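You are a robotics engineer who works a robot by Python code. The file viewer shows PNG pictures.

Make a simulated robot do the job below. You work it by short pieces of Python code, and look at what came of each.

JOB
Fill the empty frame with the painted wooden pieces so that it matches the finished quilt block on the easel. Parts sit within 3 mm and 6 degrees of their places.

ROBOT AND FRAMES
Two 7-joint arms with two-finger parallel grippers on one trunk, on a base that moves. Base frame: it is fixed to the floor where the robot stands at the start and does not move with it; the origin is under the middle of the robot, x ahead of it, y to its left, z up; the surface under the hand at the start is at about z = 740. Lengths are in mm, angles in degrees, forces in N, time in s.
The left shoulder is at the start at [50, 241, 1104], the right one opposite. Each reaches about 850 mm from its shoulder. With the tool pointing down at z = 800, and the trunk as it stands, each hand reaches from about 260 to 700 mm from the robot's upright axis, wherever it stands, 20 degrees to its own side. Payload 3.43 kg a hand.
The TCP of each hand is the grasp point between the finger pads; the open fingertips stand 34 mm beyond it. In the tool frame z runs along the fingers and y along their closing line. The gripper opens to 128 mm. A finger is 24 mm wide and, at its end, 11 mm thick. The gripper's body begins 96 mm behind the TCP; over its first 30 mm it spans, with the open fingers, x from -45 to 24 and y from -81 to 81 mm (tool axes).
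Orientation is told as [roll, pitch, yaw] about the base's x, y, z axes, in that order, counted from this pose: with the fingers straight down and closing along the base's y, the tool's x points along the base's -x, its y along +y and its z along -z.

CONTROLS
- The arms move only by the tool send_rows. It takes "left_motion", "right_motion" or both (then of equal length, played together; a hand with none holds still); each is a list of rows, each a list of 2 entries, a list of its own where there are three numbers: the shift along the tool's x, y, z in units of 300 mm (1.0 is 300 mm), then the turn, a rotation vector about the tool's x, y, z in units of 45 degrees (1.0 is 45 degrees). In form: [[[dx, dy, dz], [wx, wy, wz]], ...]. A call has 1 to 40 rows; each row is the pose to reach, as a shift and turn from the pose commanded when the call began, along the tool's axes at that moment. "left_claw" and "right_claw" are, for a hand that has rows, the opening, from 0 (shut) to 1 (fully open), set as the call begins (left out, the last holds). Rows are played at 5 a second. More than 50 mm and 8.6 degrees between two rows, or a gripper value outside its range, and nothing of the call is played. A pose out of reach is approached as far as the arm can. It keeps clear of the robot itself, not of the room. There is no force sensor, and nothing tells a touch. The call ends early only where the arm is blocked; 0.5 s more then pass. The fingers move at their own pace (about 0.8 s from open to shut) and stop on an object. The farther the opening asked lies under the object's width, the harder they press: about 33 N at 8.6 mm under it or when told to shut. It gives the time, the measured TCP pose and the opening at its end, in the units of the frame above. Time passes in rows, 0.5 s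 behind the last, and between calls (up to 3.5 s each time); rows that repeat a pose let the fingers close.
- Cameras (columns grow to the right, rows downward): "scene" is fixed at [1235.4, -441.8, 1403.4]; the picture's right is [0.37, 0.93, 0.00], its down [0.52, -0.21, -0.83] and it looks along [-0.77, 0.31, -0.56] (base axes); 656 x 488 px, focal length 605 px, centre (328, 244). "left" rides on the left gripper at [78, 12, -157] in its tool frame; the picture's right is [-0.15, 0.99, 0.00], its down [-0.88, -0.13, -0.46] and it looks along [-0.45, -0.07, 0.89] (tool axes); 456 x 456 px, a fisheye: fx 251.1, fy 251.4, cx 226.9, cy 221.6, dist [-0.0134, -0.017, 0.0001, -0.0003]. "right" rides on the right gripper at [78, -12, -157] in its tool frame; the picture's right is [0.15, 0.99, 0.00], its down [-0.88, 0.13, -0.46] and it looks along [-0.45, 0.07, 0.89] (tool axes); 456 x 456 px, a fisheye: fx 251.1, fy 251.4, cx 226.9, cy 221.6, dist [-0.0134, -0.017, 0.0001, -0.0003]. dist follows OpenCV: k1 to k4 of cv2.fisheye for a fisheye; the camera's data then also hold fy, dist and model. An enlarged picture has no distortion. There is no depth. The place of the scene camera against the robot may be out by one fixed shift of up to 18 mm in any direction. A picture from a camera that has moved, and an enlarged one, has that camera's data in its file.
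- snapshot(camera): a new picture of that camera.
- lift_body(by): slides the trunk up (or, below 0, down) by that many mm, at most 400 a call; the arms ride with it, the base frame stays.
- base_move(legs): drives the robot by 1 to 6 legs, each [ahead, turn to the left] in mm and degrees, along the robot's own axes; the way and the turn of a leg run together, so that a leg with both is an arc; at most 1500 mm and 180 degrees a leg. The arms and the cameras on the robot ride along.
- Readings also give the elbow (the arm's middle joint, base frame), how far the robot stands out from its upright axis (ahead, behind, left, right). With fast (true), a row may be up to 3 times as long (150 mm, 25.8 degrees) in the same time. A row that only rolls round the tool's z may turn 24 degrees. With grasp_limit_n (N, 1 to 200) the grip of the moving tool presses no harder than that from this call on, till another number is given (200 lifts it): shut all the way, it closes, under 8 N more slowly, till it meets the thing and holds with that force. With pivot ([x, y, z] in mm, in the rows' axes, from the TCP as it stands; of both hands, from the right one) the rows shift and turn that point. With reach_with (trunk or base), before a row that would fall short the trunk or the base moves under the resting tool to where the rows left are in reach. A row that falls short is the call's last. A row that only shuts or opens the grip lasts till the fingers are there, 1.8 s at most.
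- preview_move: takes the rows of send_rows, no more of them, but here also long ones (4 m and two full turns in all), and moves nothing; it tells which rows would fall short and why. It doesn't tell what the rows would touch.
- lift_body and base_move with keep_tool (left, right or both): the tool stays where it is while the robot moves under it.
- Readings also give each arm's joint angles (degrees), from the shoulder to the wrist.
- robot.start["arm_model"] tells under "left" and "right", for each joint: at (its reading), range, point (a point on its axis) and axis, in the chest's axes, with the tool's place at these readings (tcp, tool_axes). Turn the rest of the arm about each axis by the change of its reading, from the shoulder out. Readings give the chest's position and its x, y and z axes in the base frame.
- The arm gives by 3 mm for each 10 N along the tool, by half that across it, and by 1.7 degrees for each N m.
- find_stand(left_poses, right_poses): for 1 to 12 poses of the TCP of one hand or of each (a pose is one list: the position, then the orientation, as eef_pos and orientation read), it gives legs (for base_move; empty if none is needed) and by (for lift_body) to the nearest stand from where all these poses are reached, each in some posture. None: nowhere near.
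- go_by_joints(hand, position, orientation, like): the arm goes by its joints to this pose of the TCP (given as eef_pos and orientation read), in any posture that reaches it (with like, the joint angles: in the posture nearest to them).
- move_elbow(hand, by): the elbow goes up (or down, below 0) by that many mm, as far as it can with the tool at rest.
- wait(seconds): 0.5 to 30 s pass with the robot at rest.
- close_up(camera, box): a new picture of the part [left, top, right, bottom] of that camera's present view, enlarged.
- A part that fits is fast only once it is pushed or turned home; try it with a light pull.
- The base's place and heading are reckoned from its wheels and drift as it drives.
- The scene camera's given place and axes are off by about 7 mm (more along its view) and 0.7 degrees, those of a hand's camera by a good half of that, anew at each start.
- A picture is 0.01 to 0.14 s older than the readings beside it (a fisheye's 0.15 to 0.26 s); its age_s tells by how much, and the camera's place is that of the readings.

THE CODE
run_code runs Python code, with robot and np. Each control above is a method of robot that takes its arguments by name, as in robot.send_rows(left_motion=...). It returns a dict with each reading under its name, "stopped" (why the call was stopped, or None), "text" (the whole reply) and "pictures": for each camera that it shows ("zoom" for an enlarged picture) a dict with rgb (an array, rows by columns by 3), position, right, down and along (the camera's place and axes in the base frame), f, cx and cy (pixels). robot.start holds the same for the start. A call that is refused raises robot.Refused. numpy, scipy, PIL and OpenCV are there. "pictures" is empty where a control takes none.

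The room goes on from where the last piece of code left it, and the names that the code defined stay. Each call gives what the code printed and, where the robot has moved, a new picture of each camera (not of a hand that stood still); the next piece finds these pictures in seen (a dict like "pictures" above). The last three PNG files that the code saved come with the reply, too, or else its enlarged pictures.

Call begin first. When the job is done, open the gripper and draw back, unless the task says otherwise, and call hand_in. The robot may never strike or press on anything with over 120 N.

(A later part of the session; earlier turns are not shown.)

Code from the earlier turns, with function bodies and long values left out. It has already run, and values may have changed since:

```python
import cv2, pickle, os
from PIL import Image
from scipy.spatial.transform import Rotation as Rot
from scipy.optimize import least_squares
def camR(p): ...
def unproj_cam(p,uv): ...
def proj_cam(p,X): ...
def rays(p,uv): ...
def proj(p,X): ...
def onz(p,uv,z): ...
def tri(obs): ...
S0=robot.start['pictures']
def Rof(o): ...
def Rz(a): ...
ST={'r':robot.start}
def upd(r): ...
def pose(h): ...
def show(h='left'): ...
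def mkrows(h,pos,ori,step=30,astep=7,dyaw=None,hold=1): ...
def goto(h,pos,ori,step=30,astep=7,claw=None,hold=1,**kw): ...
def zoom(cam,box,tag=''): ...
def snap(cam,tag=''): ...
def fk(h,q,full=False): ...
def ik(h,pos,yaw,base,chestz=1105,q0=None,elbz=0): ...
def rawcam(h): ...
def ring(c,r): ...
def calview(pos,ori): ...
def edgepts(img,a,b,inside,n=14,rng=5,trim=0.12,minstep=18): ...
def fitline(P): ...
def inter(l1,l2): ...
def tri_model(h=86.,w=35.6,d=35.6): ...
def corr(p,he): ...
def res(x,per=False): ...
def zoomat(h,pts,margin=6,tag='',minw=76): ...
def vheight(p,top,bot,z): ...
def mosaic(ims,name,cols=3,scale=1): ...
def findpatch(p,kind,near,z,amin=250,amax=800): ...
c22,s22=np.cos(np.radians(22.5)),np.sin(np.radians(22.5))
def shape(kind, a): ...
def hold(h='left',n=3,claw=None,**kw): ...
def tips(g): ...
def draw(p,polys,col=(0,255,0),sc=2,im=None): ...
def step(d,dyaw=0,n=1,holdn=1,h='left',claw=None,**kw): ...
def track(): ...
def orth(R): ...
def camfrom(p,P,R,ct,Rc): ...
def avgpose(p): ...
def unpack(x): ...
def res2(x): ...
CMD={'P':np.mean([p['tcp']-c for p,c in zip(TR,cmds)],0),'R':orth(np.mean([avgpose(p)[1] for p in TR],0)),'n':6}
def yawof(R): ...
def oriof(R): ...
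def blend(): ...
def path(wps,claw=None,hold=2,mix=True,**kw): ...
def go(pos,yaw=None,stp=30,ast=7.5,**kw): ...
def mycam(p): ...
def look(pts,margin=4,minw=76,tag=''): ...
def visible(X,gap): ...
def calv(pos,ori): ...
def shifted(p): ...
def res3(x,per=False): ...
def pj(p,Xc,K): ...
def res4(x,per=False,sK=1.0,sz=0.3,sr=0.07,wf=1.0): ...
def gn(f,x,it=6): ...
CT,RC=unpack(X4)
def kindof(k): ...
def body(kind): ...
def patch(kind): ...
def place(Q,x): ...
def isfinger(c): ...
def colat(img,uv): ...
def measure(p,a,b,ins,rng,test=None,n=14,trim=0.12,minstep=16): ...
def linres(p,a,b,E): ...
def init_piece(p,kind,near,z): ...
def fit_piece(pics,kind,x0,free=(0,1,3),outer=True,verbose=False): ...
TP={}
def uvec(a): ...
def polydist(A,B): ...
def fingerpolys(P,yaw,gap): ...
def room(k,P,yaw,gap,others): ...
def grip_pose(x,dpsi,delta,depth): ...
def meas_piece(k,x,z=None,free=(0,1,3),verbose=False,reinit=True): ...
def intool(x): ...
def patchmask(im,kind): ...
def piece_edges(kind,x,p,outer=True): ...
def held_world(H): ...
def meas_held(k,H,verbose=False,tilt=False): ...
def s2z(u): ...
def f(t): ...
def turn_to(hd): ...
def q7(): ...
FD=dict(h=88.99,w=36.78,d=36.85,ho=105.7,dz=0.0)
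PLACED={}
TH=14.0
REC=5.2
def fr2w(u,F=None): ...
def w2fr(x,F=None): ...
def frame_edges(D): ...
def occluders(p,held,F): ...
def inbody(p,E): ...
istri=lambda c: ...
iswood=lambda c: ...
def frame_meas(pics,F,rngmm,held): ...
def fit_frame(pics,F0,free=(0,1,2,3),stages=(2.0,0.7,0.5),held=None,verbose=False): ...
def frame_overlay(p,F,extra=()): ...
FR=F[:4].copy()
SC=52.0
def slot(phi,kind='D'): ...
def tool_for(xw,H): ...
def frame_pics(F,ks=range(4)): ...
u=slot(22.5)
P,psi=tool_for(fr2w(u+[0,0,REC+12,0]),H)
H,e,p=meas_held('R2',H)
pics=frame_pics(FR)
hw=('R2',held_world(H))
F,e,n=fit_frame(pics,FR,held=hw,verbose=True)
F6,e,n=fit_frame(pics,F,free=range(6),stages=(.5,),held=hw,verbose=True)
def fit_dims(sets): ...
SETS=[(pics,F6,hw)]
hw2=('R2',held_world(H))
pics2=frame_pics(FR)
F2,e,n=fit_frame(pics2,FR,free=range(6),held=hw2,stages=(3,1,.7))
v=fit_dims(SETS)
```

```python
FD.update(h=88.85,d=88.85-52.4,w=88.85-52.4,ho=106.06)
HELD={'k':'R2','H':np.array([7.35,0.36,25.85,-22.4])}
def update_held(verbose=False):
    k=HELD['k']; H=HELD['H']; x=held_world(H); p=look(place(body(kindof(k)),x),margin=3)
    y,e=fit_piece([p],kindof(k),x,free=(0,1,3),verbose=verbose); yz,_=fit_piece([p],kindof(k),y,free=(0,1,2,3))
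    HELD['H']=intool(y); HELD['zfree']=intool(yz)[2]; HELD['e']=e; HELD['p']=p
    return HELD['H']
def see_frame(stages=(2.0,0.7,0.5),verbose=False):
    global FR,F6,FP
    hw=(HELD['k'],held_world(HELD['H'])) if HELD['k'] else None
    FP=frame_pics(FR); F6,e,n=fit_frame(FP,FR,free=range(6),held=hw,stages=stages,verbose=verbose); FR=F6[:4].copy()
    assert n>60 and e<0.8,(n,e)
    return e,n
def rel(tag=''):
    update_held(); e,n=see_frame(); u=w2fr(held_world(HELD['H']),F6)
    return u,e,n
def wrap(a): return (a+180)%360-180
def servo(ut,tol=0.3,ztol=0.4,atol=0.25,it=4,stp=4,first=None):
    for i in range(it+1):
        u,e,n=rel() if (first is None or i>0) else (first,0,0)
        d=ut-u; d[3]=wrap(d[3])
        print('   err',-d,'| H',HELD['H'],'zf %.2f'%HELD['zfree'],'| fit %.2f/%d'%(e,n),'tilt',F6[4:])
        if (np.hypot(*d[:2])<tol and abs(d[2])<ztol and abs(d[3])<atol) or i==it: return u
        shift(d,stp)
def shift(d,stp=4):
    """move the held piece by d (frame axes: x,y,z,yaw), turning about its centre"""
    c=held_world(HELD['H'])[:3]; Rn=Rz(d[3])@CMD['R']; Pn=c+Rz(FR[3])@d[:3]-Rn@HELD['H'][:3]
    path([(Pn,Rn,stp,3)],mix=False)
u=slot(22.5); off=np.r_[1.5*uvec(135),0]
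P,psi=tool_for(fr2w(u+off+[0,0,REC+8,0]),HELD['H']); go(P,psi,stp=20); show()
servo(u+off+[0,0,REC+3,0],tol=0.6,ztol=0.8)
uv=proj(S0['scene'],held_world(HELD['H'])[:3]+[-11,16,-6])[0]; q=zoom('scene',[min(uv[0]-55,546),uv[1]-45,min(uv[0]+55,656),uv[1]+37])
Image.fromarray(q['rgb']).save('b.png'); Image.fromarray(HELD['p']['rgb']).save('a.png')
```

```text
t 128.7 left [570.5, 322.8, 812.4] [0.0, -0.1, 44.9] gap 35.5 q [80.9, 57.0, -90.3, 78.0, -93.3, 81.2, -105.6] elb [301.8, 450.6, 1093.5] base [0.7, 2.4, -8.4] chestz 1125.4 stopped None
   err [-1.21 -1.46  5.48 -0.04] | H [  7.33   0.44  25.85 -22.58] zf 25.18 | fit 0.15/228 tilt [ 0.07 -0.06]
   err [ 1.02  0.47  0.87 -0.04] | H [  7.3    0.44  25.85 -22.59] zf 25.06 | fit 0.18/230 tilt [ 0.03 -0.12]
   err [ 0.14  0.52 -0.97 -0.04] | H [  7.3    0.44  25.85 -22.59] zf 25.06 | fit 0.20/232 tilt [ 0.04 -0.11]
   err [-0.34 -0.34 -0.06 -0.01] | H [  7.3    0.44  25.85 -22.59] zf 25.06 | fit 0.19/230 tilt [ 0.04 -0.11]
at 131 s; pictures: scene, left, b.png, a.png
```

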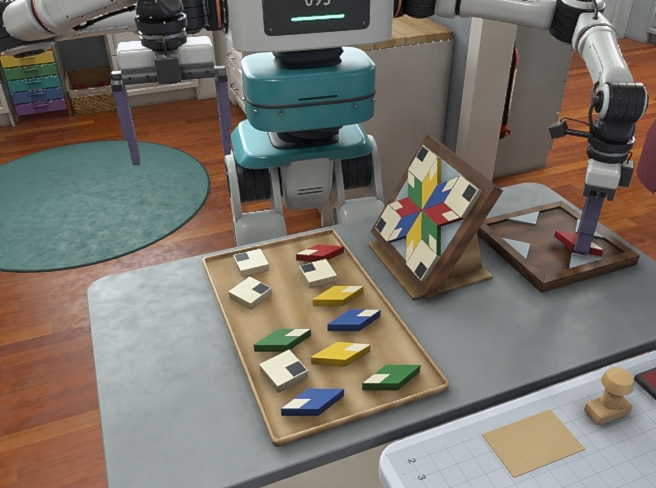

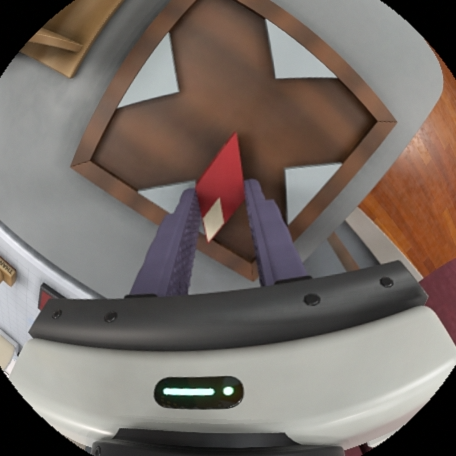

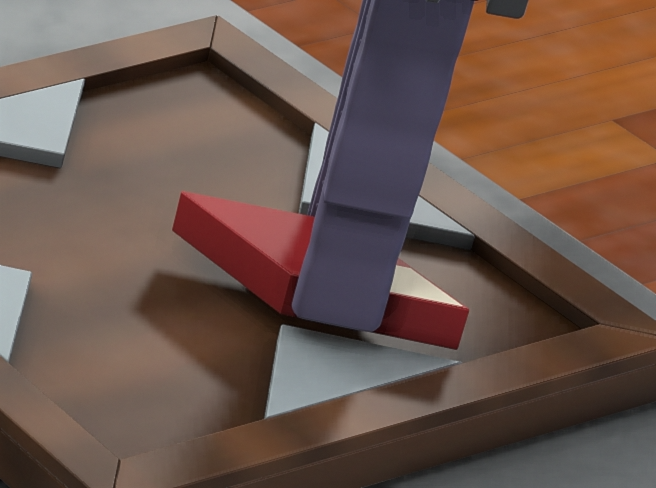

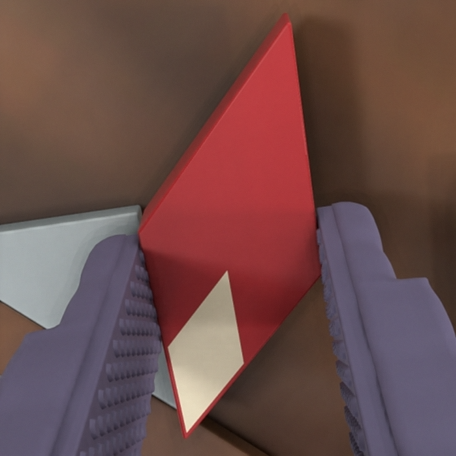

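```python
shift(np.array([0,0,-3.5,0]),stp=2)
a=servo(u+off+[0,0,1.2,0],tol=1.0,ztol=0.5,it=2,stp=2)
a=servo(u+[0,0,1.0,0],tol=0.3,ztol=0.6,it=3,stp=1,first=a)
def sceneshot(X,w=55):
    uv=proj(S0['scene'],np.array(X[:3])+[-11,16,-6])[0]; c=np.clip(uv,[w,w*.745],[656-w,488-w*.745])
    return zoom('scene',[c[0]-w,c[1]-w*.745,c[0]+w,c[1]+w*.745])
Image.fromarray(sceneshot(held_world(HELD['H']))['rgb']).save('b.png'); Image.fromarray(HELD['p']['rgb']).save('a.png'); show()
```

```text
err [-0.18 -0.25  4.21 -0.01] | H [  7.3    0.44  25.85 -22.58] zf 25.10 | fit 0.18/231 tilt [ 0.01 -0.1 ]
   err [-0.3  -0.21 -0.39 -0.  ] | H [  7.3    0.44  25.85 -22.58] zf 25.04 | fit 0.19/231 tilt [-0.02 -0.13]
   err [-1.36  0.85 -0.19 -0.  ] | H [  7.3    0.44  25.85 -22.58] zf 25.04 | fit 0.00/0 tilt [-0.02 -0.13]
   err [ 0.25  0.38 -0.17 -0.01] | H [  7.3    0.43  25.85 -22.58] zf 25.14 | fit 0.18/230 tilt [ 0.02 -0.11]
   err [-0.17 -0.71 -0.2  -0.02] | H [  7.3    0.44  25.85 -22.58] zf 25.04 | fit 0.21/231 tilt [ 0.01 -0.09]
   err [ 0.21  0.07  0.56 -0.04] | H [  7.3    0.43  25.85 -22.57] zf 25.11 | fit 0.19/230 tilt [ 0.02 -0.11]
t 135.5 left [570.8, 324.2, 798.9] [0.0, -0.2, 45.0] gap 35.5 q [80.6, 56.2, -92.4, 76.5, -92.9, 78.8, -106.0] elb [302.1, 449.0, 1095.3] base [0.7, 2.4, -8.4] chestz 1125.7 stopped None
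at 136 s; pictures: scene, left, b.png, a.png
```

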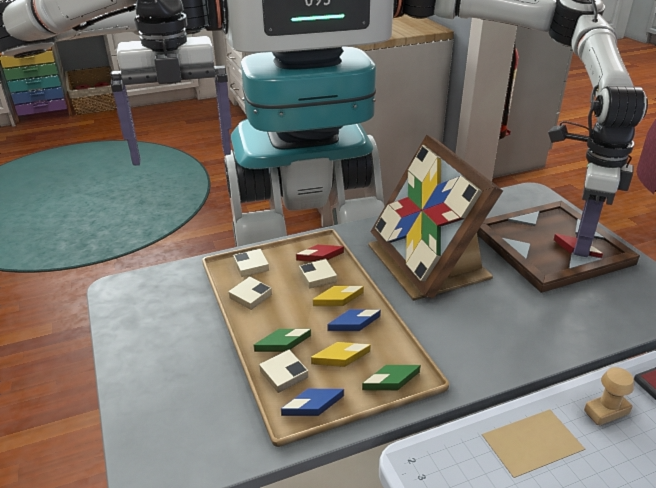

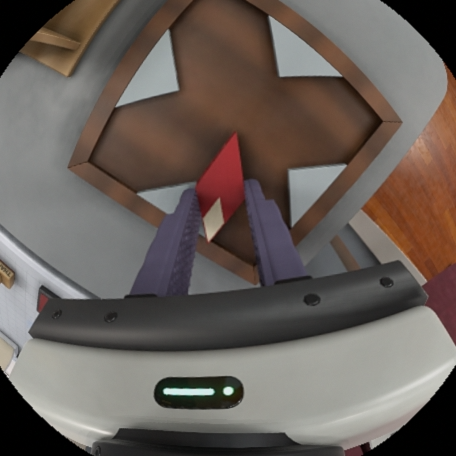

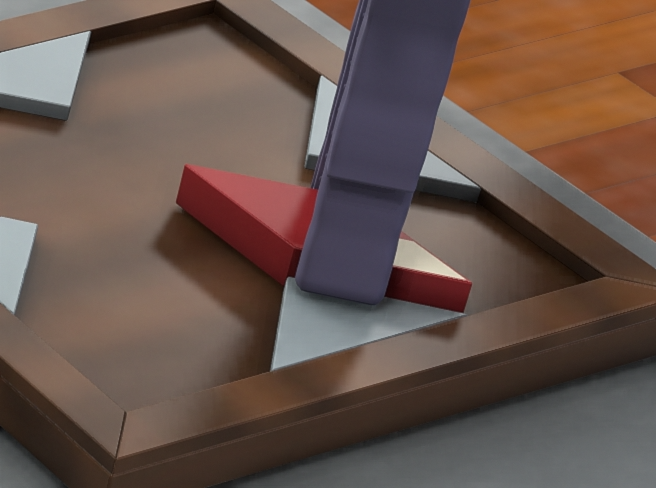

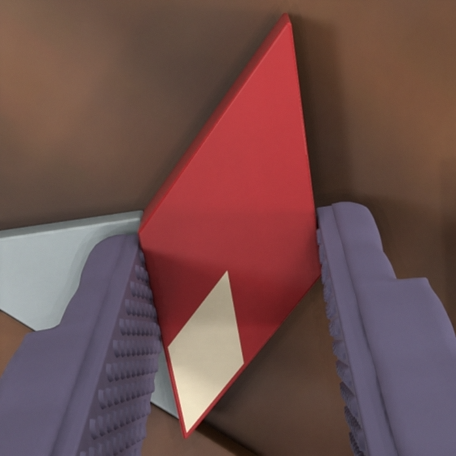

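```python
def meas_placed(k,u,free=(0,1,3),reinit=False):
    kind=kindof(k); x=fr2w(u,F6); p=look(place(body(kind),x),margin=3)
    if reinit:
        x0=init_piece(p,kind,x[:3],x[2])
    else: x0=x
    y,e=fit_piece([p],kind,x0,free=free,outer=False); yz,_=fit_piece([p],kind,y,free=(0,1,2,3),outer=False)
    return w2fr(y,F6),w2fr(yz,F6)[2],e,p
before=w2fr(held_world(HELD['H']),F6); 
print('before',before,meas_placed('R2',before)[:3])
hold(claw=42/128,n=4); HELD['k']=None; PLACED['R2']=u.copy(); see_frame()
v,zf,e,p=meas_placed('R2',u); print('after',v-u,zf,e); show()
qa=sceneshot(fr2w(u))
path([(CMD['P']+[0,0,14],CMD['R'],4,7),(CMD['P']+[0,0,40],CMD['R'],15,7)],mix=False)
see_frame(); v,zf,e,p=meas_placed('R2',u); print('lifted',v-u,zf,e); PLACED['R2']=v
Image.fromarray(draw(p,[place(body('D'),fr2w(u,F6))])).save('a.png'); mosaic([qa['rgb'],sceneshot(fr2w(u))['rgb']],'b.png',2)
```

```text
before [44.6  18.45 10.36 22.46] (array([44.65, 18.37, 10.36, 22.69]), np.float64(10.809116753771812), np.float64(0.09019027036751771))
after [ 0.55  0.42 -0.    0.24] 9.623877990510653 0.1598586342367966
t 136.9 left [570.8, 324.4, 798.5] [0.0, -0.2, 45.0] gap 41.8 q [80.6, 56.2, -92.4, 76.5, -92.9, 78.8, -106.0] elb [302.1, 449.0, 1095.3] base [0.7, 2.4, -8.4] chestz 1125.7 stopped None
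lifted [ 0.51  0.47 -0.    0.26] 9.642756418473349 0.13921294228087522
at 139 s; pictures: scene, left, a.png, b.png
```

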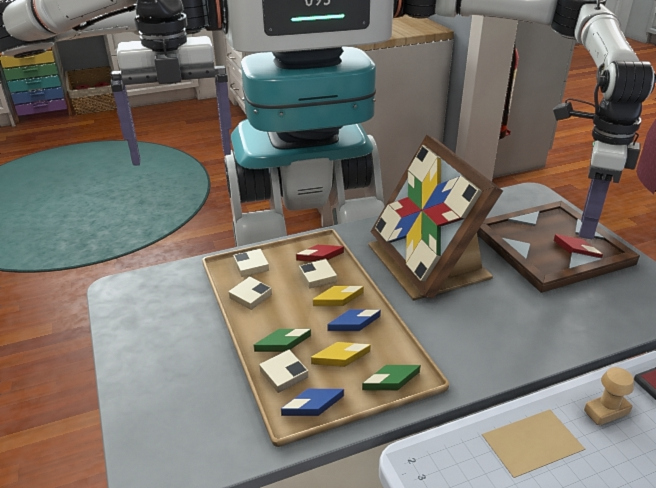

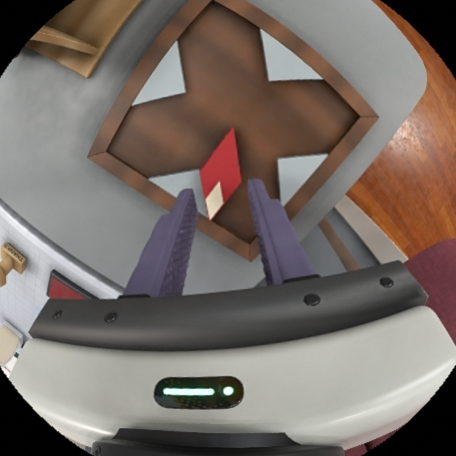

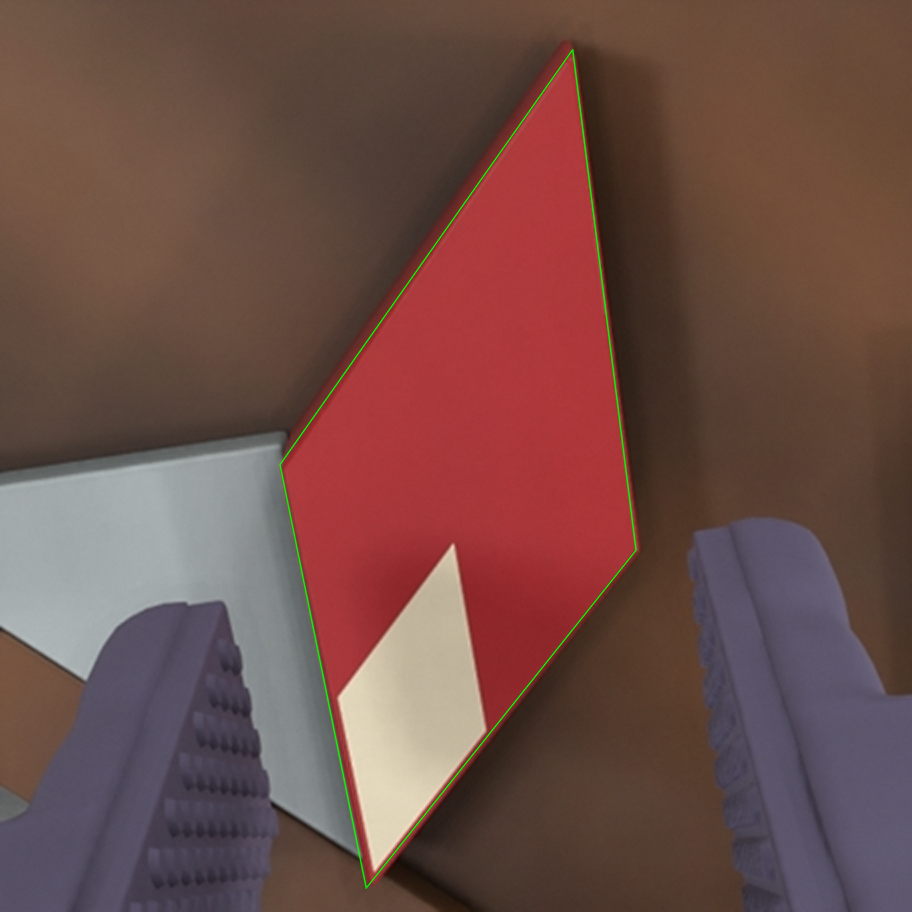

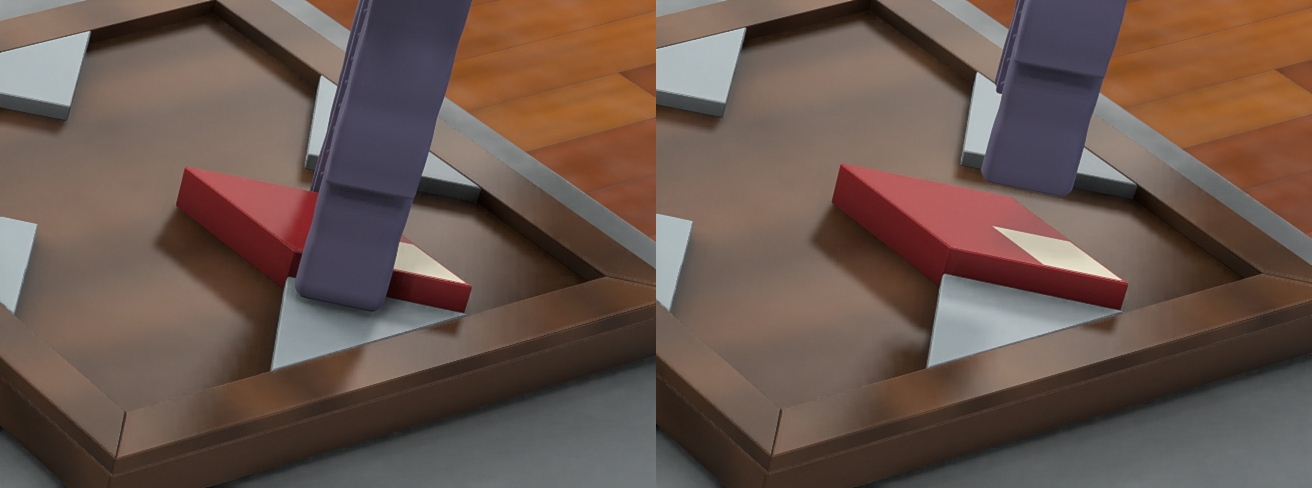

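```python
TH=14.1; REC=5.0; del TP['R2']
PLACED['R2']=meas_placed('R2',slot(22.5))[0]; print(PLACED['R2']-slot(22.5))
def heading(): return ST['r']['robot x, y, heading'][2]
def rho(yaw): return (yaw-heading()+20)%360-20
def travel(pos,yaw,stp=35,claw=None):
    """straight move, with the wrist turned the way that keeps its joint in range"""
    r0=rho(yawof(CMD['R']))
    if q7()>100 and r0<100: r0+=360
    if q7()<-100 and r0>250: r0-=360
    r1=rho(yaw); pos=np.array(pos,float); P0=CMD['P'].copy(); n=int(max(1,np.ceil(abs(r1-r0)/120)))
    for i in range(1,n+1):
        go(P0+(pos-P0)*i/n,r0+(r1-r0)*i/n+heading(),stp=stp,ast=8,claw=claw,hold=2 if i==n else 0,mix=(i==n))
    assert abs(q7())<169,q7()
def elbow_up(zmin=1110):
    z=ST['r']['left_elbow'][2]
    if z<zmin:
        upd(robot.move_elbow(hand='left',by=float(zmin+25-z))); upd(robot.wait(seconds=0.5))
def to_tray(claw=None):
    P=CMD['P']
    if P[2]<880: go([P[0],P[1],885],stp=25,hold=0,mix=False)
    y=yawof(CMD['R']); r_=rho(y)
    travel([490,265,1030],y if 25<r_<290 else np.clip(r_,25,290)+heading(),claw=claw); turn_to(-58)
def to_frame(yaw,hd=-9):
    P=CMD['P']
    if P[2]<880: go([P[0],P[1],885],stp=25,hold=0,mix=False)
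    y=np.clip((yaw-hd+20)%360-20,25,290)+heading()
    travel([500,-200,1030],y); turn_to(hd)
def pick(k,dpsi,delta,depth,gap,force=10,flip=False):
    """jaws along the piece's yaw+dpsi; grip shifted by delta along that line; flip turns the hand half round"""
    def gp(x):
        psi=x[3]+dpsi; R=Rof([0,0,psi+180*flip]); P=x[:3]+delta*uvec(psi)-R[:,1]*0.35; P[2]=x[2]-depth+34
        return P,psi+180*flip
    x=TP[k].copy(); P,psi=gp(x); print('room',room(k,P,psi,gap,TP))
    travel(P+[0,0,75],psi,claw=gap/128); elbow_up(1120)
    p=look(ring(x[:3],48),margin=3); x0=init_piece(p,kindof(k),x[:3],x[2]); x1,e=fit_piece([p],kindof(k),x0); print('   first look',x1-x,'%.2f'%e)
    assert np.linalg.norm(x1[:2]-x[:2])<12 and abs(wrap(x1[3]-x[3]))<4
    for j in TP: TP[j]=TP[j]+np.r_[x1[:2]-x[:2],0,0]
    x=x1
    for up,stp in ((depth+14,20),(depth+4,5),(0,4)):
        P,psi=gp(x); go(P+[0,0,up],psi,stp=stp,mix=(up>15))
        x,e,p=meas_piece(k,x,free=(0,1,2,3)); print('   in tool',intool(x),'%.2f'%e,'read z of top %.1f'%(pose('left')[0][2]-intool(x)[2]))
        if up>0: assert abs(intool(x)[1])<3.5
    for i in range(2):
        P,psi=gp(x); d=P-CMD['P']
        if abs(d[2])<0.5 and np.hypot(*d[:2])<1.2: break
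        go(P,psi,stp=3,mix=False); x,e,p=meas_piece(k,x,free=(0,1,2,3)); print('   in tool',intool(x))
    H=intool(x); hold(claw=0.0,n=6,grasp_limit_n=force)
    H1,e,p=meas_held(k,H); H1[2]=(H1[2]+H[2])/2; HELD['k']=k; HELD['H']=H1; update_held(); print('   gripped',HELD['H'],'gap',ST['r']['left_finger_gap']); show()
    path([(CMD['P']+[0,0,15],CMD['R'],5,7),(CMD['P']+[0,0,50],CMD['R'],18,7)])
    H2,e,p=meas_held(k,HELD['H'],tilt=True); print('   lifted',H2)
    assert np.linalg.norm(H2[:3]-HELD['H'][:3])<1.5
    del TP[k]; return p
to_tray(); show()
p=pick('B1',22.5,7,6.8,43); Image.fromarray(p['rgb']).save('a.png')
```

```text
[ 0.4   0.41 -0.    0.27]
t 144.1 left [517.3, -208.0, 1029.0] [0.0, -0.2, -5.3] gap 41.8 q [102.0, 60.5, -81.1, 98.7, -81.0, 108.2, -86.7] elb [540.9, 76.7, 1168.9] base [-0.0, 2.1, -58.8] chestz 1130.3 stopped None
room (9.7, 'Y1')
   first look [-0.35  0.92  0.   -0.26] 0.18
   in tool [  6.45  -0.98  47.06 -22.64] 0.26 read z of top 759.2
   in tool [  7.56   0.39  37.92 -22.06] 0.30 read z of top 760.9
   in tool [  6.67   0.9   27.81 -22.61] 0.26 read z of top 760.7
   in tool [  6.7    0.91  26.65 -22.62]
   in tool [  6.64  -0.6   26.69 -22.59]
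   gripped [  6.62   0.38  26.58 -22.45] gap 35.7
t 155.9 left [575.2, -138.1, 787.7] [-0.2, -0.1, 111.4] gap 35.7 q [73.8, 74.1, -90.1, 100.4, -97.4, 75.6, 17.3] elb [534.2, 148.4, 1103.0] base [-0.0, 2.1, -58.8] chestz 1130.3 stopped None
   with tilt [  6.94   0.43  25.52 -22.39] tilt about tool x,y [-1.12  0.5 ] 0.13
   lifted [  6.7    0.41  26.37 -22.45]
at 157 s; pictures: scene, right, left, a.png
```

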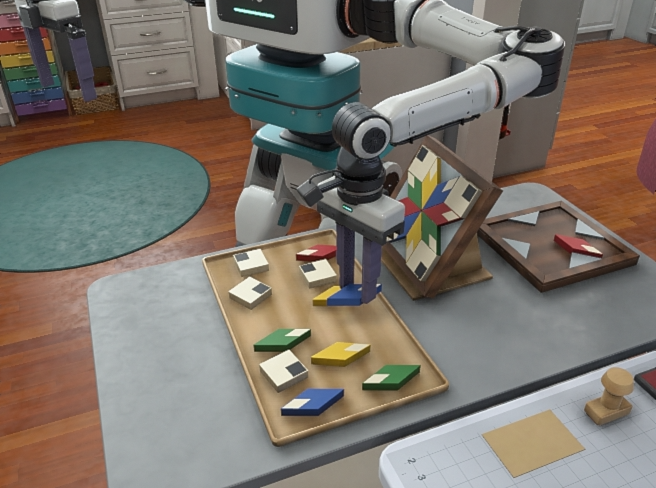

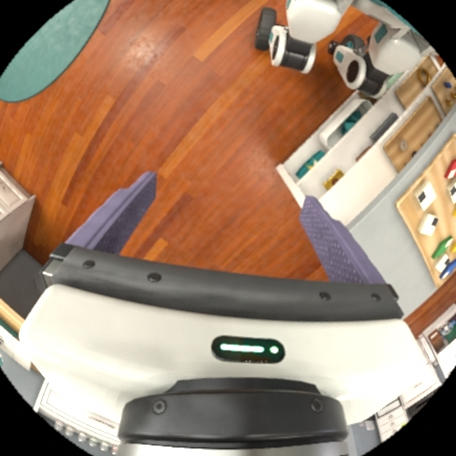

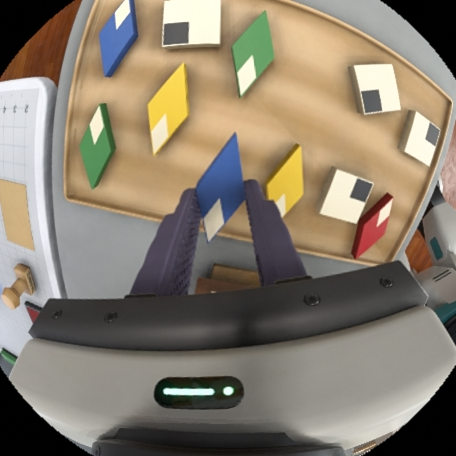

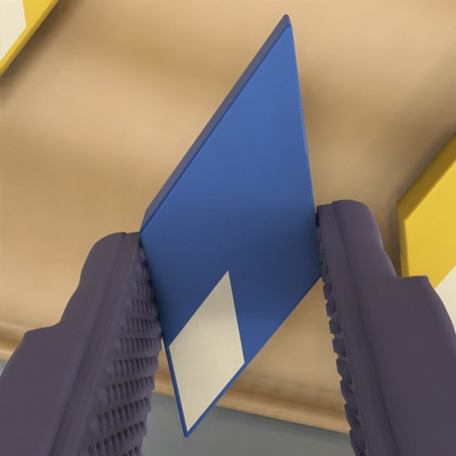

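```python
def arrive(ut,up=14):
    """from above the easel to a hover with the piece's underside `up` above the frame floor"""
    global FR
    P,psi=tool_for(fr2w(ut),HELD['H'])
    travel([P[0],P[1],895],psi,stp=28); elbow_up(1120)
    update_held(); p=look(place(ring([0,0,0],106),FR),margin=8)
    F,e,n=fit_frame([p],FR,stages=(7,3,0.9),held=(HELD['k'],held_world(HELD['H']))); print('   frame',F[:4],'moved',F[:4]-FR,'%.2f/%d'%(e,n))
    assert e<0.6 and n>100; FR=F[:4].copy()
    P,psi=tool_for(fr2w(ut+[0,0,up+8,0]),HELD['H']); go(P,psi,stp=18); show()
    u_,e,n=rel(); d=ut+[0,0,up,0]-u_; d[3]=wrap(d[3]); print('   hover err',-d); assert np.hypot(*d[:2])<5
    shift(d,3); return rel()[0]
def views(extra=()):
    x=held_world(HELD['H']) if HELD['k'] else fr2w(np.zeros(4))
    a=sceneshot(fr2w(np.zeros(4))*0.5+x*0.5,w=62)['rgb']; b=look(ring(x[:3],52),margin=0)['rgb']
    Image.fromarray(np.hstack([a,cv2.resize(b,(488,488))])).save('v.png')
u=slot(67.5); off=np.r_[2.5*uvec(135),0]
to_frame(90)
a=arrive(u+off,up=17); print(a-u-off)
a=servo(u+off+[0,0,8,0],tol=1.0,ztol=0.8,it=2,first=a)
views()
```

```text
frame [522.5  301.44 763.    -0.02] moved [-0.3   2.01 -0.15 -0.07] 0.19/237
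t 167.0 left [539.3, 354.7, 823.9] [-0.3, 0.0, 90.0] gap 35.7 q [78.1, 63.7, -85.9, 84.8, -94.7, 82.7, -61.3] elb [267.9, 478.4, 1097.5] base [-2.5, 0.4, -7.5] chestz 1128.4 stopped None
   hover err [ 0.45  0.23  7.26 -0.11]
[ 0.31  0.49 18.38 -0.06]
   err [ 0.31  0.49 10.38 -0.06] | H [  6.61   0.43  26.58 -22.54] zf 26.17 | fit 0.00/0 tilt [ 0.2  -0.12]
   err [ 0.72  0.32 -0.84 -0.05] | H [  6.61   0.43  26.58 -22.54] zf 26.18 | fit 0.15/196 tilt [ 0.14 -0.13]
   err [ 0.19 -1.01  0.16 -0.07] | H [  6.61   0.42  26.58 -22.53] zf 26.18 | fit 0.15/193 tilt [ 0.13 -0.11]
at 170 s; pictures: scene, right, left, v.png
```

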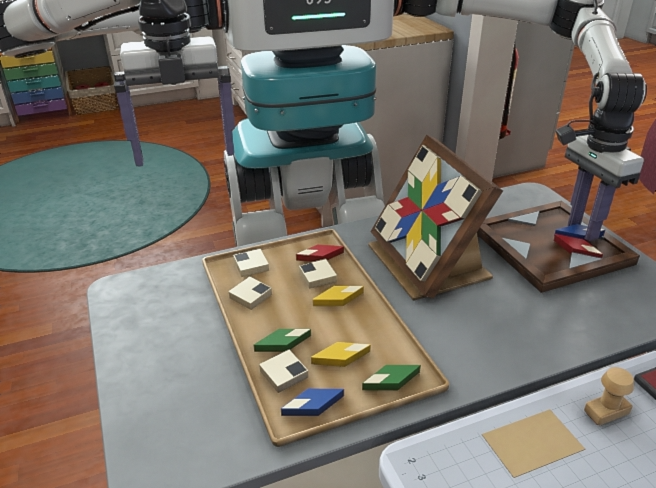

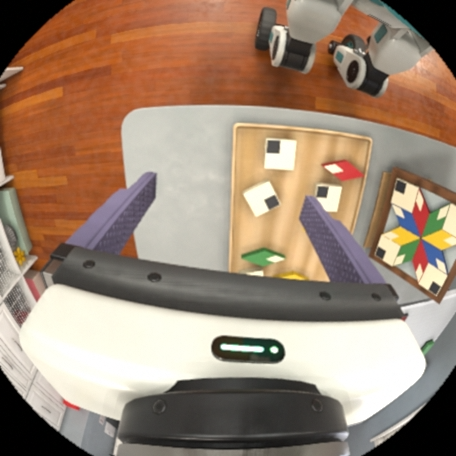

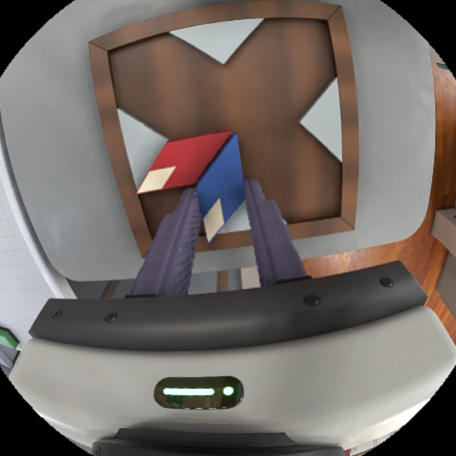

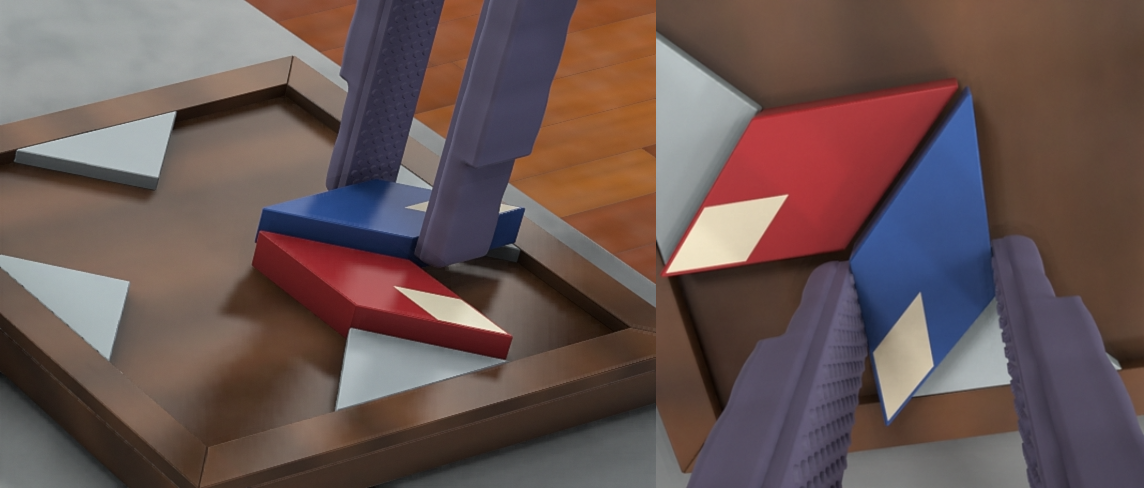

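```python
def gaps(k,x,kind=None):
    """least distance of a piece at frame pose x to the placed pieces, the triangles and the rim"""
    B=place(body(kindof(k)),x); o={}
    for j,v in PLACED.items():
        if j!=k:
            C=place(body(kindof(j)),v)
            if np.linalg.norm(v[:2]-x[:2])<62: o[j]=round(polydist(B,C),2)
    o['tri']=round(min(polydist(B,T) for T in tri_model(89.1,89.1-52.2,89.1-52.2)),2); o['rim']=round(89.1-np.abs(B[:,:2]).max(),2)
    return o
ut=u+np.r_[0.3*uvec(315)+0.2*uvec(225),0]
a=servo(ut+[0,0,6.8,0],tol=0.4,ztol=0.8,it=3,stp=1.5,first=a); print(gaps('B1',a))
shift(np.array([0,0,-(a[2]-u[2]-3.5),0]),stp=1.2); a=rel()[0]; print(a-u,gaps('B1',a),HELD['H'],HELD['zfree'])
views()
```

```text
err [-1.65  1.11  1.36 -0.07] | H [  6.61   0.42  26.58 -22.53] zf 26.18 | fit 0.00/0 tilt [ 0.13 -0.11]
   err [ 0.6   0.56 -0.69  0.5 ] | H [  6.61   0.43  26.58 -22.54] zf 26.17 | fit 0.18/196 tilt [ 0.12 -0.08]
   err [-0.12 -0.46  0.25 -0.05] | H [  6.61   0.42  26.58 -22.53] zf 26.20 | fit 0.17/196 tilt [ 0.12 -0.06]
   err [-0.87 -0.05  0.41 -0.02] | H [  6.61   0.43  26.58 -22.54] zf 26.18 | fit 0.15/196 tilt [ 0.12 -0.04]
{'R2': 1.01, 'tri': 0.25, 'rim': np.float64(1.67)}
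[-0.64 -0.35  3.18 -0.05] {'R2': 0.94, 'tri': 0.31, 'rim': np.float64(1.62)} [  6.61   0.43  26.58 -22.55] 26.150511356078628
at 174 s; pictures: scene, left, v.png
```

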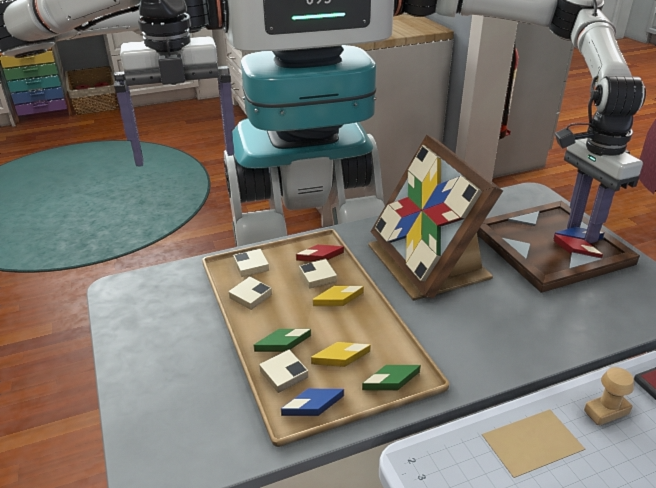

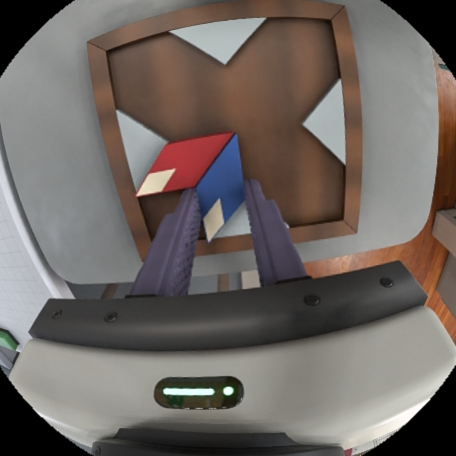

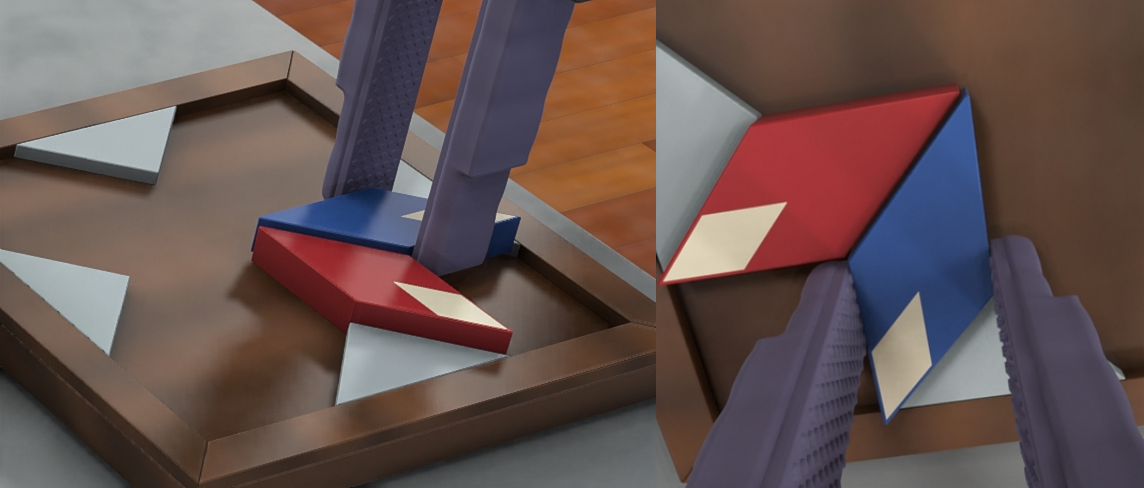

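```python
SLOT={'R2':slot(22.5)}
def survey(ks=None,quiet=False):
    for k in (ks or list(PLACED)):
        try:
            v,zf,e,p=meas_placed(k,np.r_[PLACED[k][:2],TH-REC,PLACED[k][3]])
            d=v-SLOT[k]; d[3]=wrap(d[3])
            if e<0.45 and np.hypot(*(v-PLACED[k])[:2])<3: PLACED[k]=v
            print('   %s off x %.2f y %.2f yaw %.2f  top z %.1f  fit %.2f'%(k,d[0],d[1],d[3],zf,e))
        except Exception as ex: print('   ',k,'not measured',type(ex).__name__)
def release(u,gap):
    k=HELD['k']; b=w2fr(held_world(HELD['H']),F6); print('   before release',b-u,'patch z %.1f'%meas_placed(k,b)[1])
    hold(claw=gap/128,n=4); HELD['k']=None; SLOT[k]=u.copy(); PLACED[k]=np.r_[b[:2],u[2],b[3]]; see_frame(); survey([k])
    path([(CMD['P']+[0,0,12],CMD['R'],4,7),(CMD['P']+[0,0,45],CMD['R'],17,7)],mix=False)
    see_frame(); survey(); print('   gaps',gaps(k,PLACED[k]))
a=servo(u+[0,0,0.9,0],tol=0.4,ztol=0.6,it=3,stp=1.2,first=a); print(gaps('B1',a))
release(u,42); views()
```

```text
err [-0.64 -0.35  2.28 -0.05] | H [  6.61   0.43  26.58 -22.55] zf 26.15 | fit 0.00/0 tilt [ 0.22 -0.1 ]
   err [-0.02  0.31  0.54 -0.08] | H [  6.61   0.42  26.58 -22.54] zf 26.15 | fit 0.16/197 tilt [ 0.19 -0.06]
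{'R2': 0.95, 'tri': 0.28, 'rim': np.float64(0.97)}
   before release [-0.02  0.31  1.44 -0.08] patch z 10.5
   B1 off x 0.25 y 0.52 yaw 0.10  top z 9.7  fit 0.11
   R2 off x 0.78 y -0.08 yaw 0.36  top z 8.9  fit 0.03
   B1 off x 0.30 y 0.44 yaw 0.11  top z 9.5  fit 0.06
   gaps {'R2': 1.44, 'tri': 0.35, 'rim': np.float64(0.79)}
at 177 s; pictures: scene, left, v.png
```

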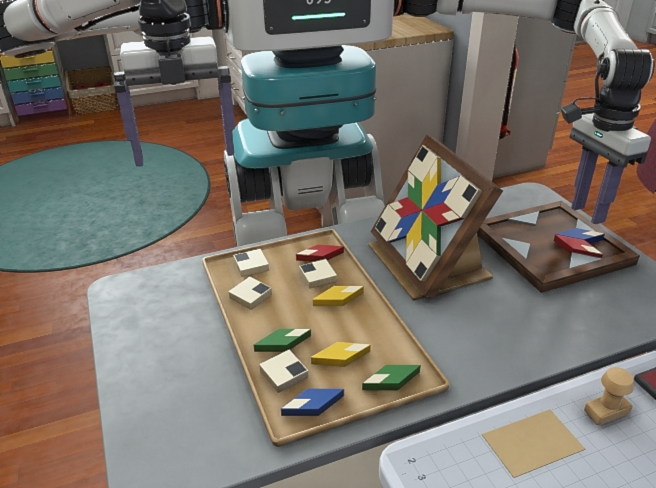

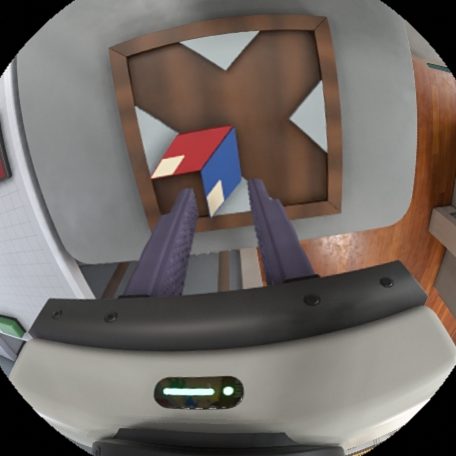

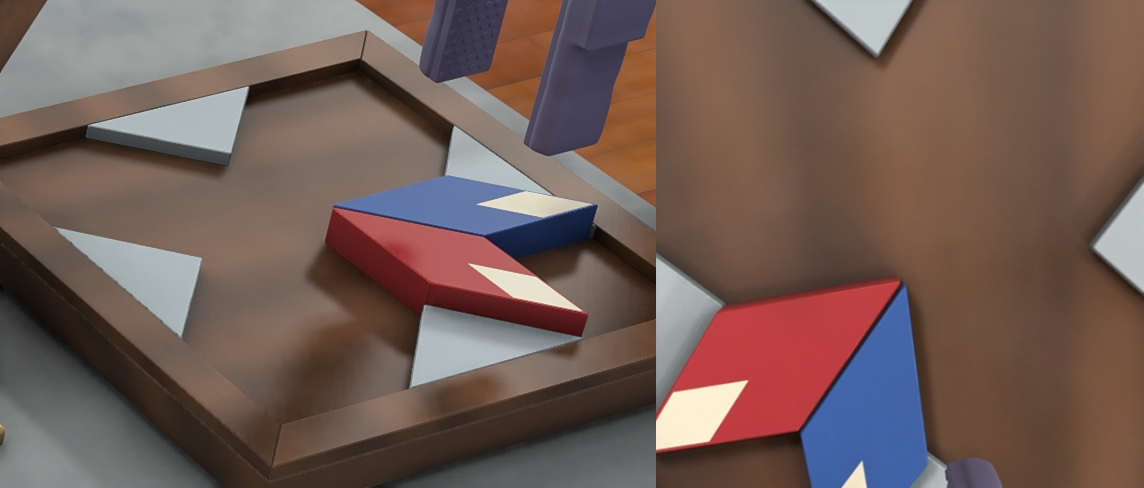

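```python
to_tray(); p=pick('Y1',22.5,7,6.8,43); Image.fromarray(p['rgb']).save('a.png')
```

```text
room (7.9, 'S2')
   first look [ 0.48  1.34  0.   -0.19] 0.19
   in tool [  7.43   0.56  46.88 -22.51] 0.25 read z of top 759.0
   in tool [  7.71  -0.72  37.56 -22.51] 0.28 read z of top 759.8
   in tool [  6.65   0.25  27.77 -22.55] 0.25 read z of top 759.5
   in tool [  7.25   0.8   27.82 -22.54]
   in tool [  7.35   0.85  27.77 -22.52]
   gripped [  7.09   0.3   27.31 -22.56] gap 35.9
t 193.1 left [508.5, -135.7, 786.9] [0.1, 0.1, 111.3] gap 35.9 q [73.2, 76.1, -92.0, 113.7, -101.3, 74.8, 29.8] elb [537.6, 155.5, 1103.0] base [-0.8, -3.1, -59.4] chestz 1131.1 stopped None
   with tilt [  7.09   0.21  27.44 -22.35] tilt about tool x,y [ 0.04 -0.19] 0.17
   lifted [  7.15   0.21  27.23 -22.33]
at 195 s; pictures: scene, right, left, a.png
```

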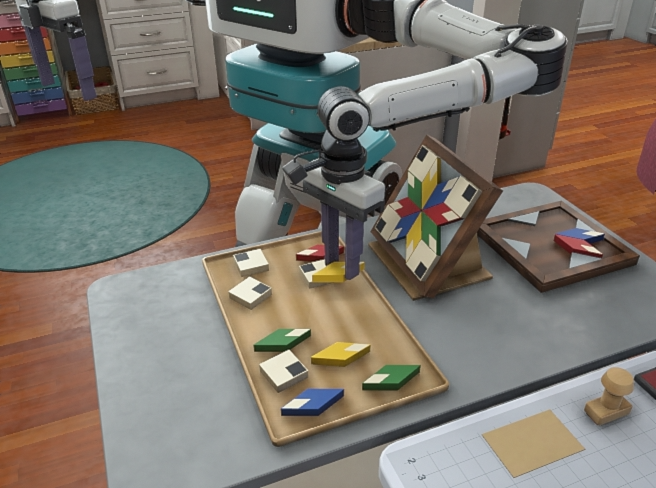

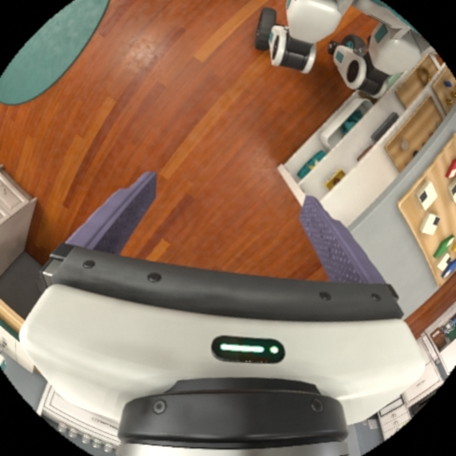

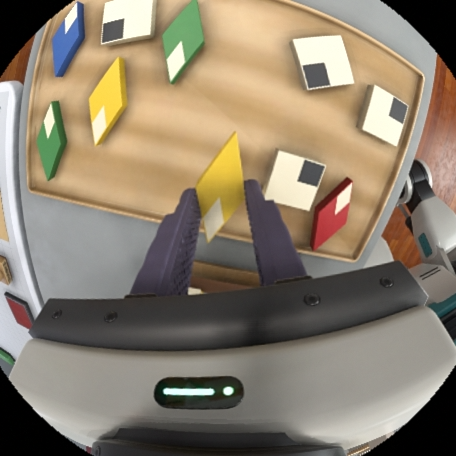

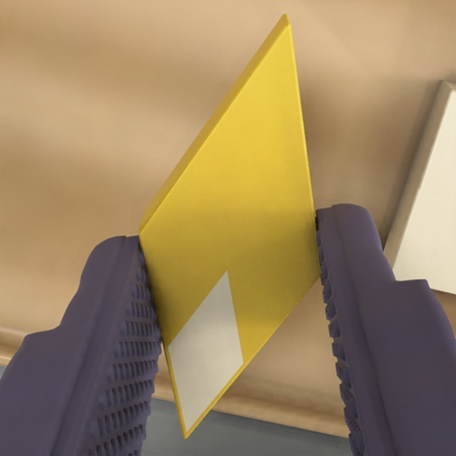

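```python
def put_first(phi,flip=False):
    u=slot(phi); off=np.r_[2.5*uvec(phi+95),0]; k=HELD['k']
    to_frame(phi+22.5+180*flip)
    a=arrive(u+off,up=17)
    a=servo(u+off+[0,0,8,0],tol=1.2,ztol=1.2,it=2,first=a); g=gaps(k,a); print('   ',g); assert min(g.values())>1.0
    shift(np.array([0,0,-(a[2]-u[2]-1.8),0]),stp=2); a=rel()[0]; print('   ',a-u,gaps(k,a),HELD['zfree']); assert a[2]-u[2]<3.3
    a=servo(u+[0,0,0.9,0],tol=0.45,ztol=0.7,it=3,stp=1.2,first=a); print('   ',gaps(k,a))
    return u,a
u,a=put_first(112.5); views()
```

```text
frame [521.51 301.02 762.96  -0.04] moved [ 0.54 -0.13  0.84  0.06] 0.14/242
t 204.2 left [493.1, 348.4, 824.7] [-0.2, -0.2, 135.0] gap 35.3 q [72.3, 69.3, -80.4, 96.6, -97.2, 83.9, -10.8] elb [237.1, 498.2, 1097.5] base [3.1, -1.7, -7.3] chestz 1131.1 stopped None
   hover err [-1.53 -0.38  9.32 -0.15]
   err [ 1.43  0.47  8.26 -0.16] | H [  7.11   0.29  27.31 -22.51] zf 26.81 | fit 0.00/0 tilt [-0.11 -0.24]
   err [-1.07  0.22  0.02 -0.19] | H [  7.11   0.31  27.31 -22.56] zf 26.60 | fit 0.22/199 tilt [-0.12 -0.26]
    {'B1': 4.32, 'tri': 3.36, 'rim': np.float64(2.13)}
    [-3.38 -2.16  2.38 -0.19] {'B1': 4.43, 'tri': 4.3, 'rim': np.float64(3.36)} 26.619590971083234
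   err [-3.38 -2.16  1.48 -0.19] | H [  7.1    0.31  27.31 -22.56] zf 26.62 | fit 0.00/0 tilt [-0.09 -0.21]
   err [-0.31  0.1  -0.79  0.23] | H [  7.11   0.28  27.31 -22.49] zf 26.66 | fit 0.20/194 tilt [ 0.21 -0.41]
   err [0.61 0.38 0.23 0.16] | H [  7.1    0.31  27.31 -22.54] zf 26.59 | fit 0.22/198 tilt [ 0.22 -0.39]
   err [ 0.43 -0.43  0.27  0.2 ] | H [  7.11   0.3   27.31 -22.54] zf 26.65 | fit 0.21/196 tilt [ 0.17 -0.37]
    {'B1': 0.58, 'tri': 0.5, 'rim': np.float64(1.75)}
at 211 s; pictures: scene, right, left, v.png
```

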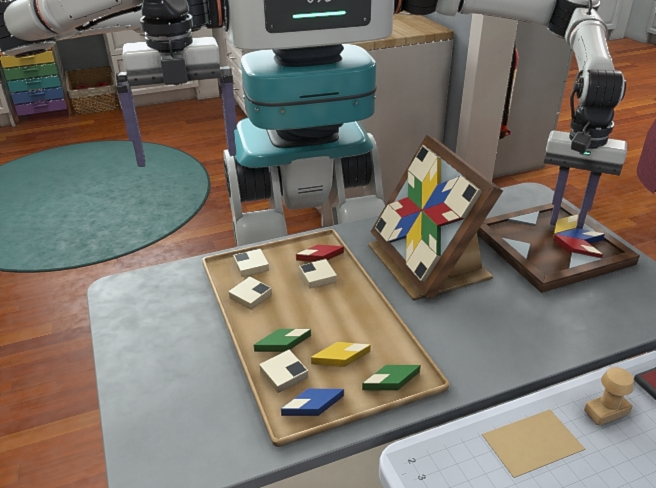

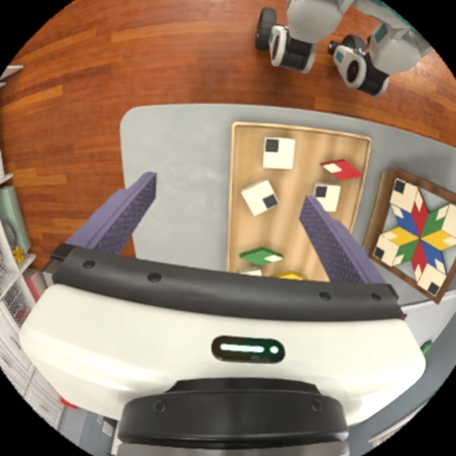

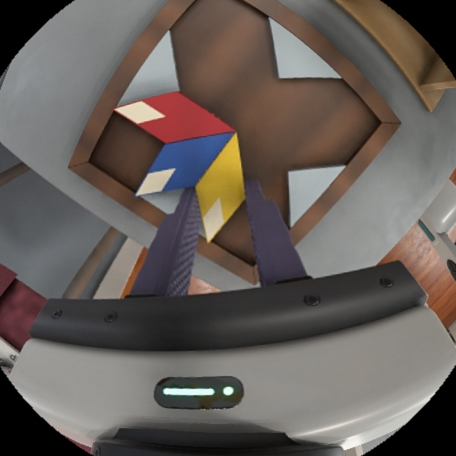

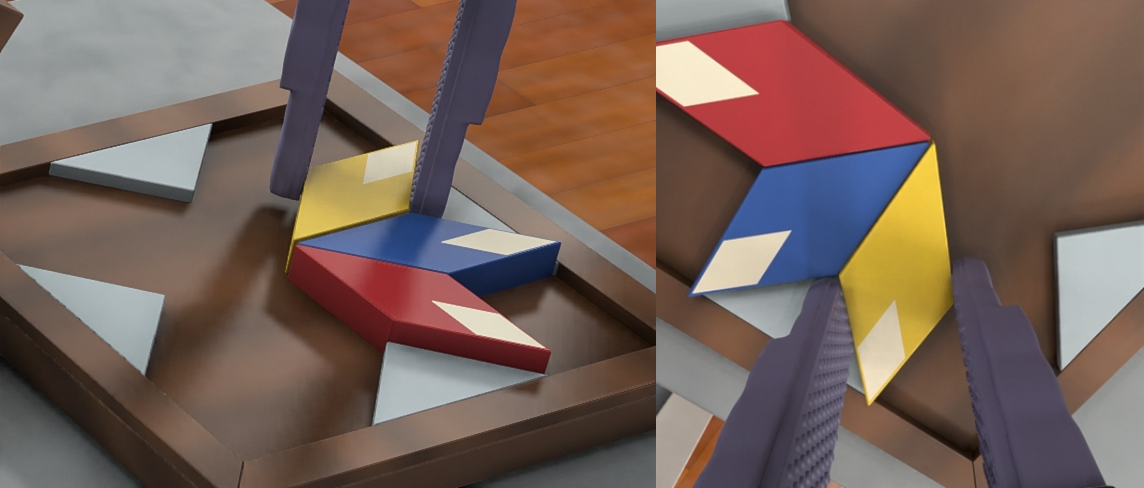

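```python
release(u,42); views()
to_tray(); p=pick('G1',22.5,7,6.8,43); Image.fromarray(p['rgb']).save('a.png')
```

```text
before release [ 0.43 -0.43  1.17  0.2 ] patch z 10.6
   Y1 off x 0.68 y -0.69 yaw -0.34  top z 9.0  fit 0.03
   R2 off x 0.72 y -0.10 yaw 0.38  top z 9.9  fit 0.12
   B1 off x 0.69 y 0.38 yaw 0.40  top z 9.9  fit 0.15
   Y1 off x 0.48 y -0.70 yaw -0.31  top z 9.0  fit 0.04
   gaps {'B1': 0.89, 'tri': 0.45, 'rim': np.float64(1.87)}
room (6.1, 'S4')
   first look [ 0.87  0.64  0.   -0.11] 0.23
   in tool [  5.64  -0.28  47.48 -22.53] 0.34 read z of top 759.3
   in tool [  7.95   0.77  37.71 -22.55] 0.33 read z of top 760.6
   in tool [  7.04   0.84  26.88 -22.58] 0.32 read z of top 760.1
   gripped [  7.23   0.38  26.53 -22.63] gap 35.6
t 227.1 left [575.1, -255.9, 786.8] [0.5, 0.0, 111.4] gap 35.6 q [75.2, 53.5, -88.1, 79.9, -96.5, 78.5, 17.3] elb [533.9, 39.7, 1082.5] base [-4.7, 1.1, -59.0] chestz 1134.7 stopped None
   with tilt [  7.56   0.47  25.5  -22.53] tilt about tool x,y [-0.41  0.35] 0.2
   lifted [  7.41   0.45  26.   -22.58]
at 229 s; pictures: scene, right, left, v.png, a.png
```

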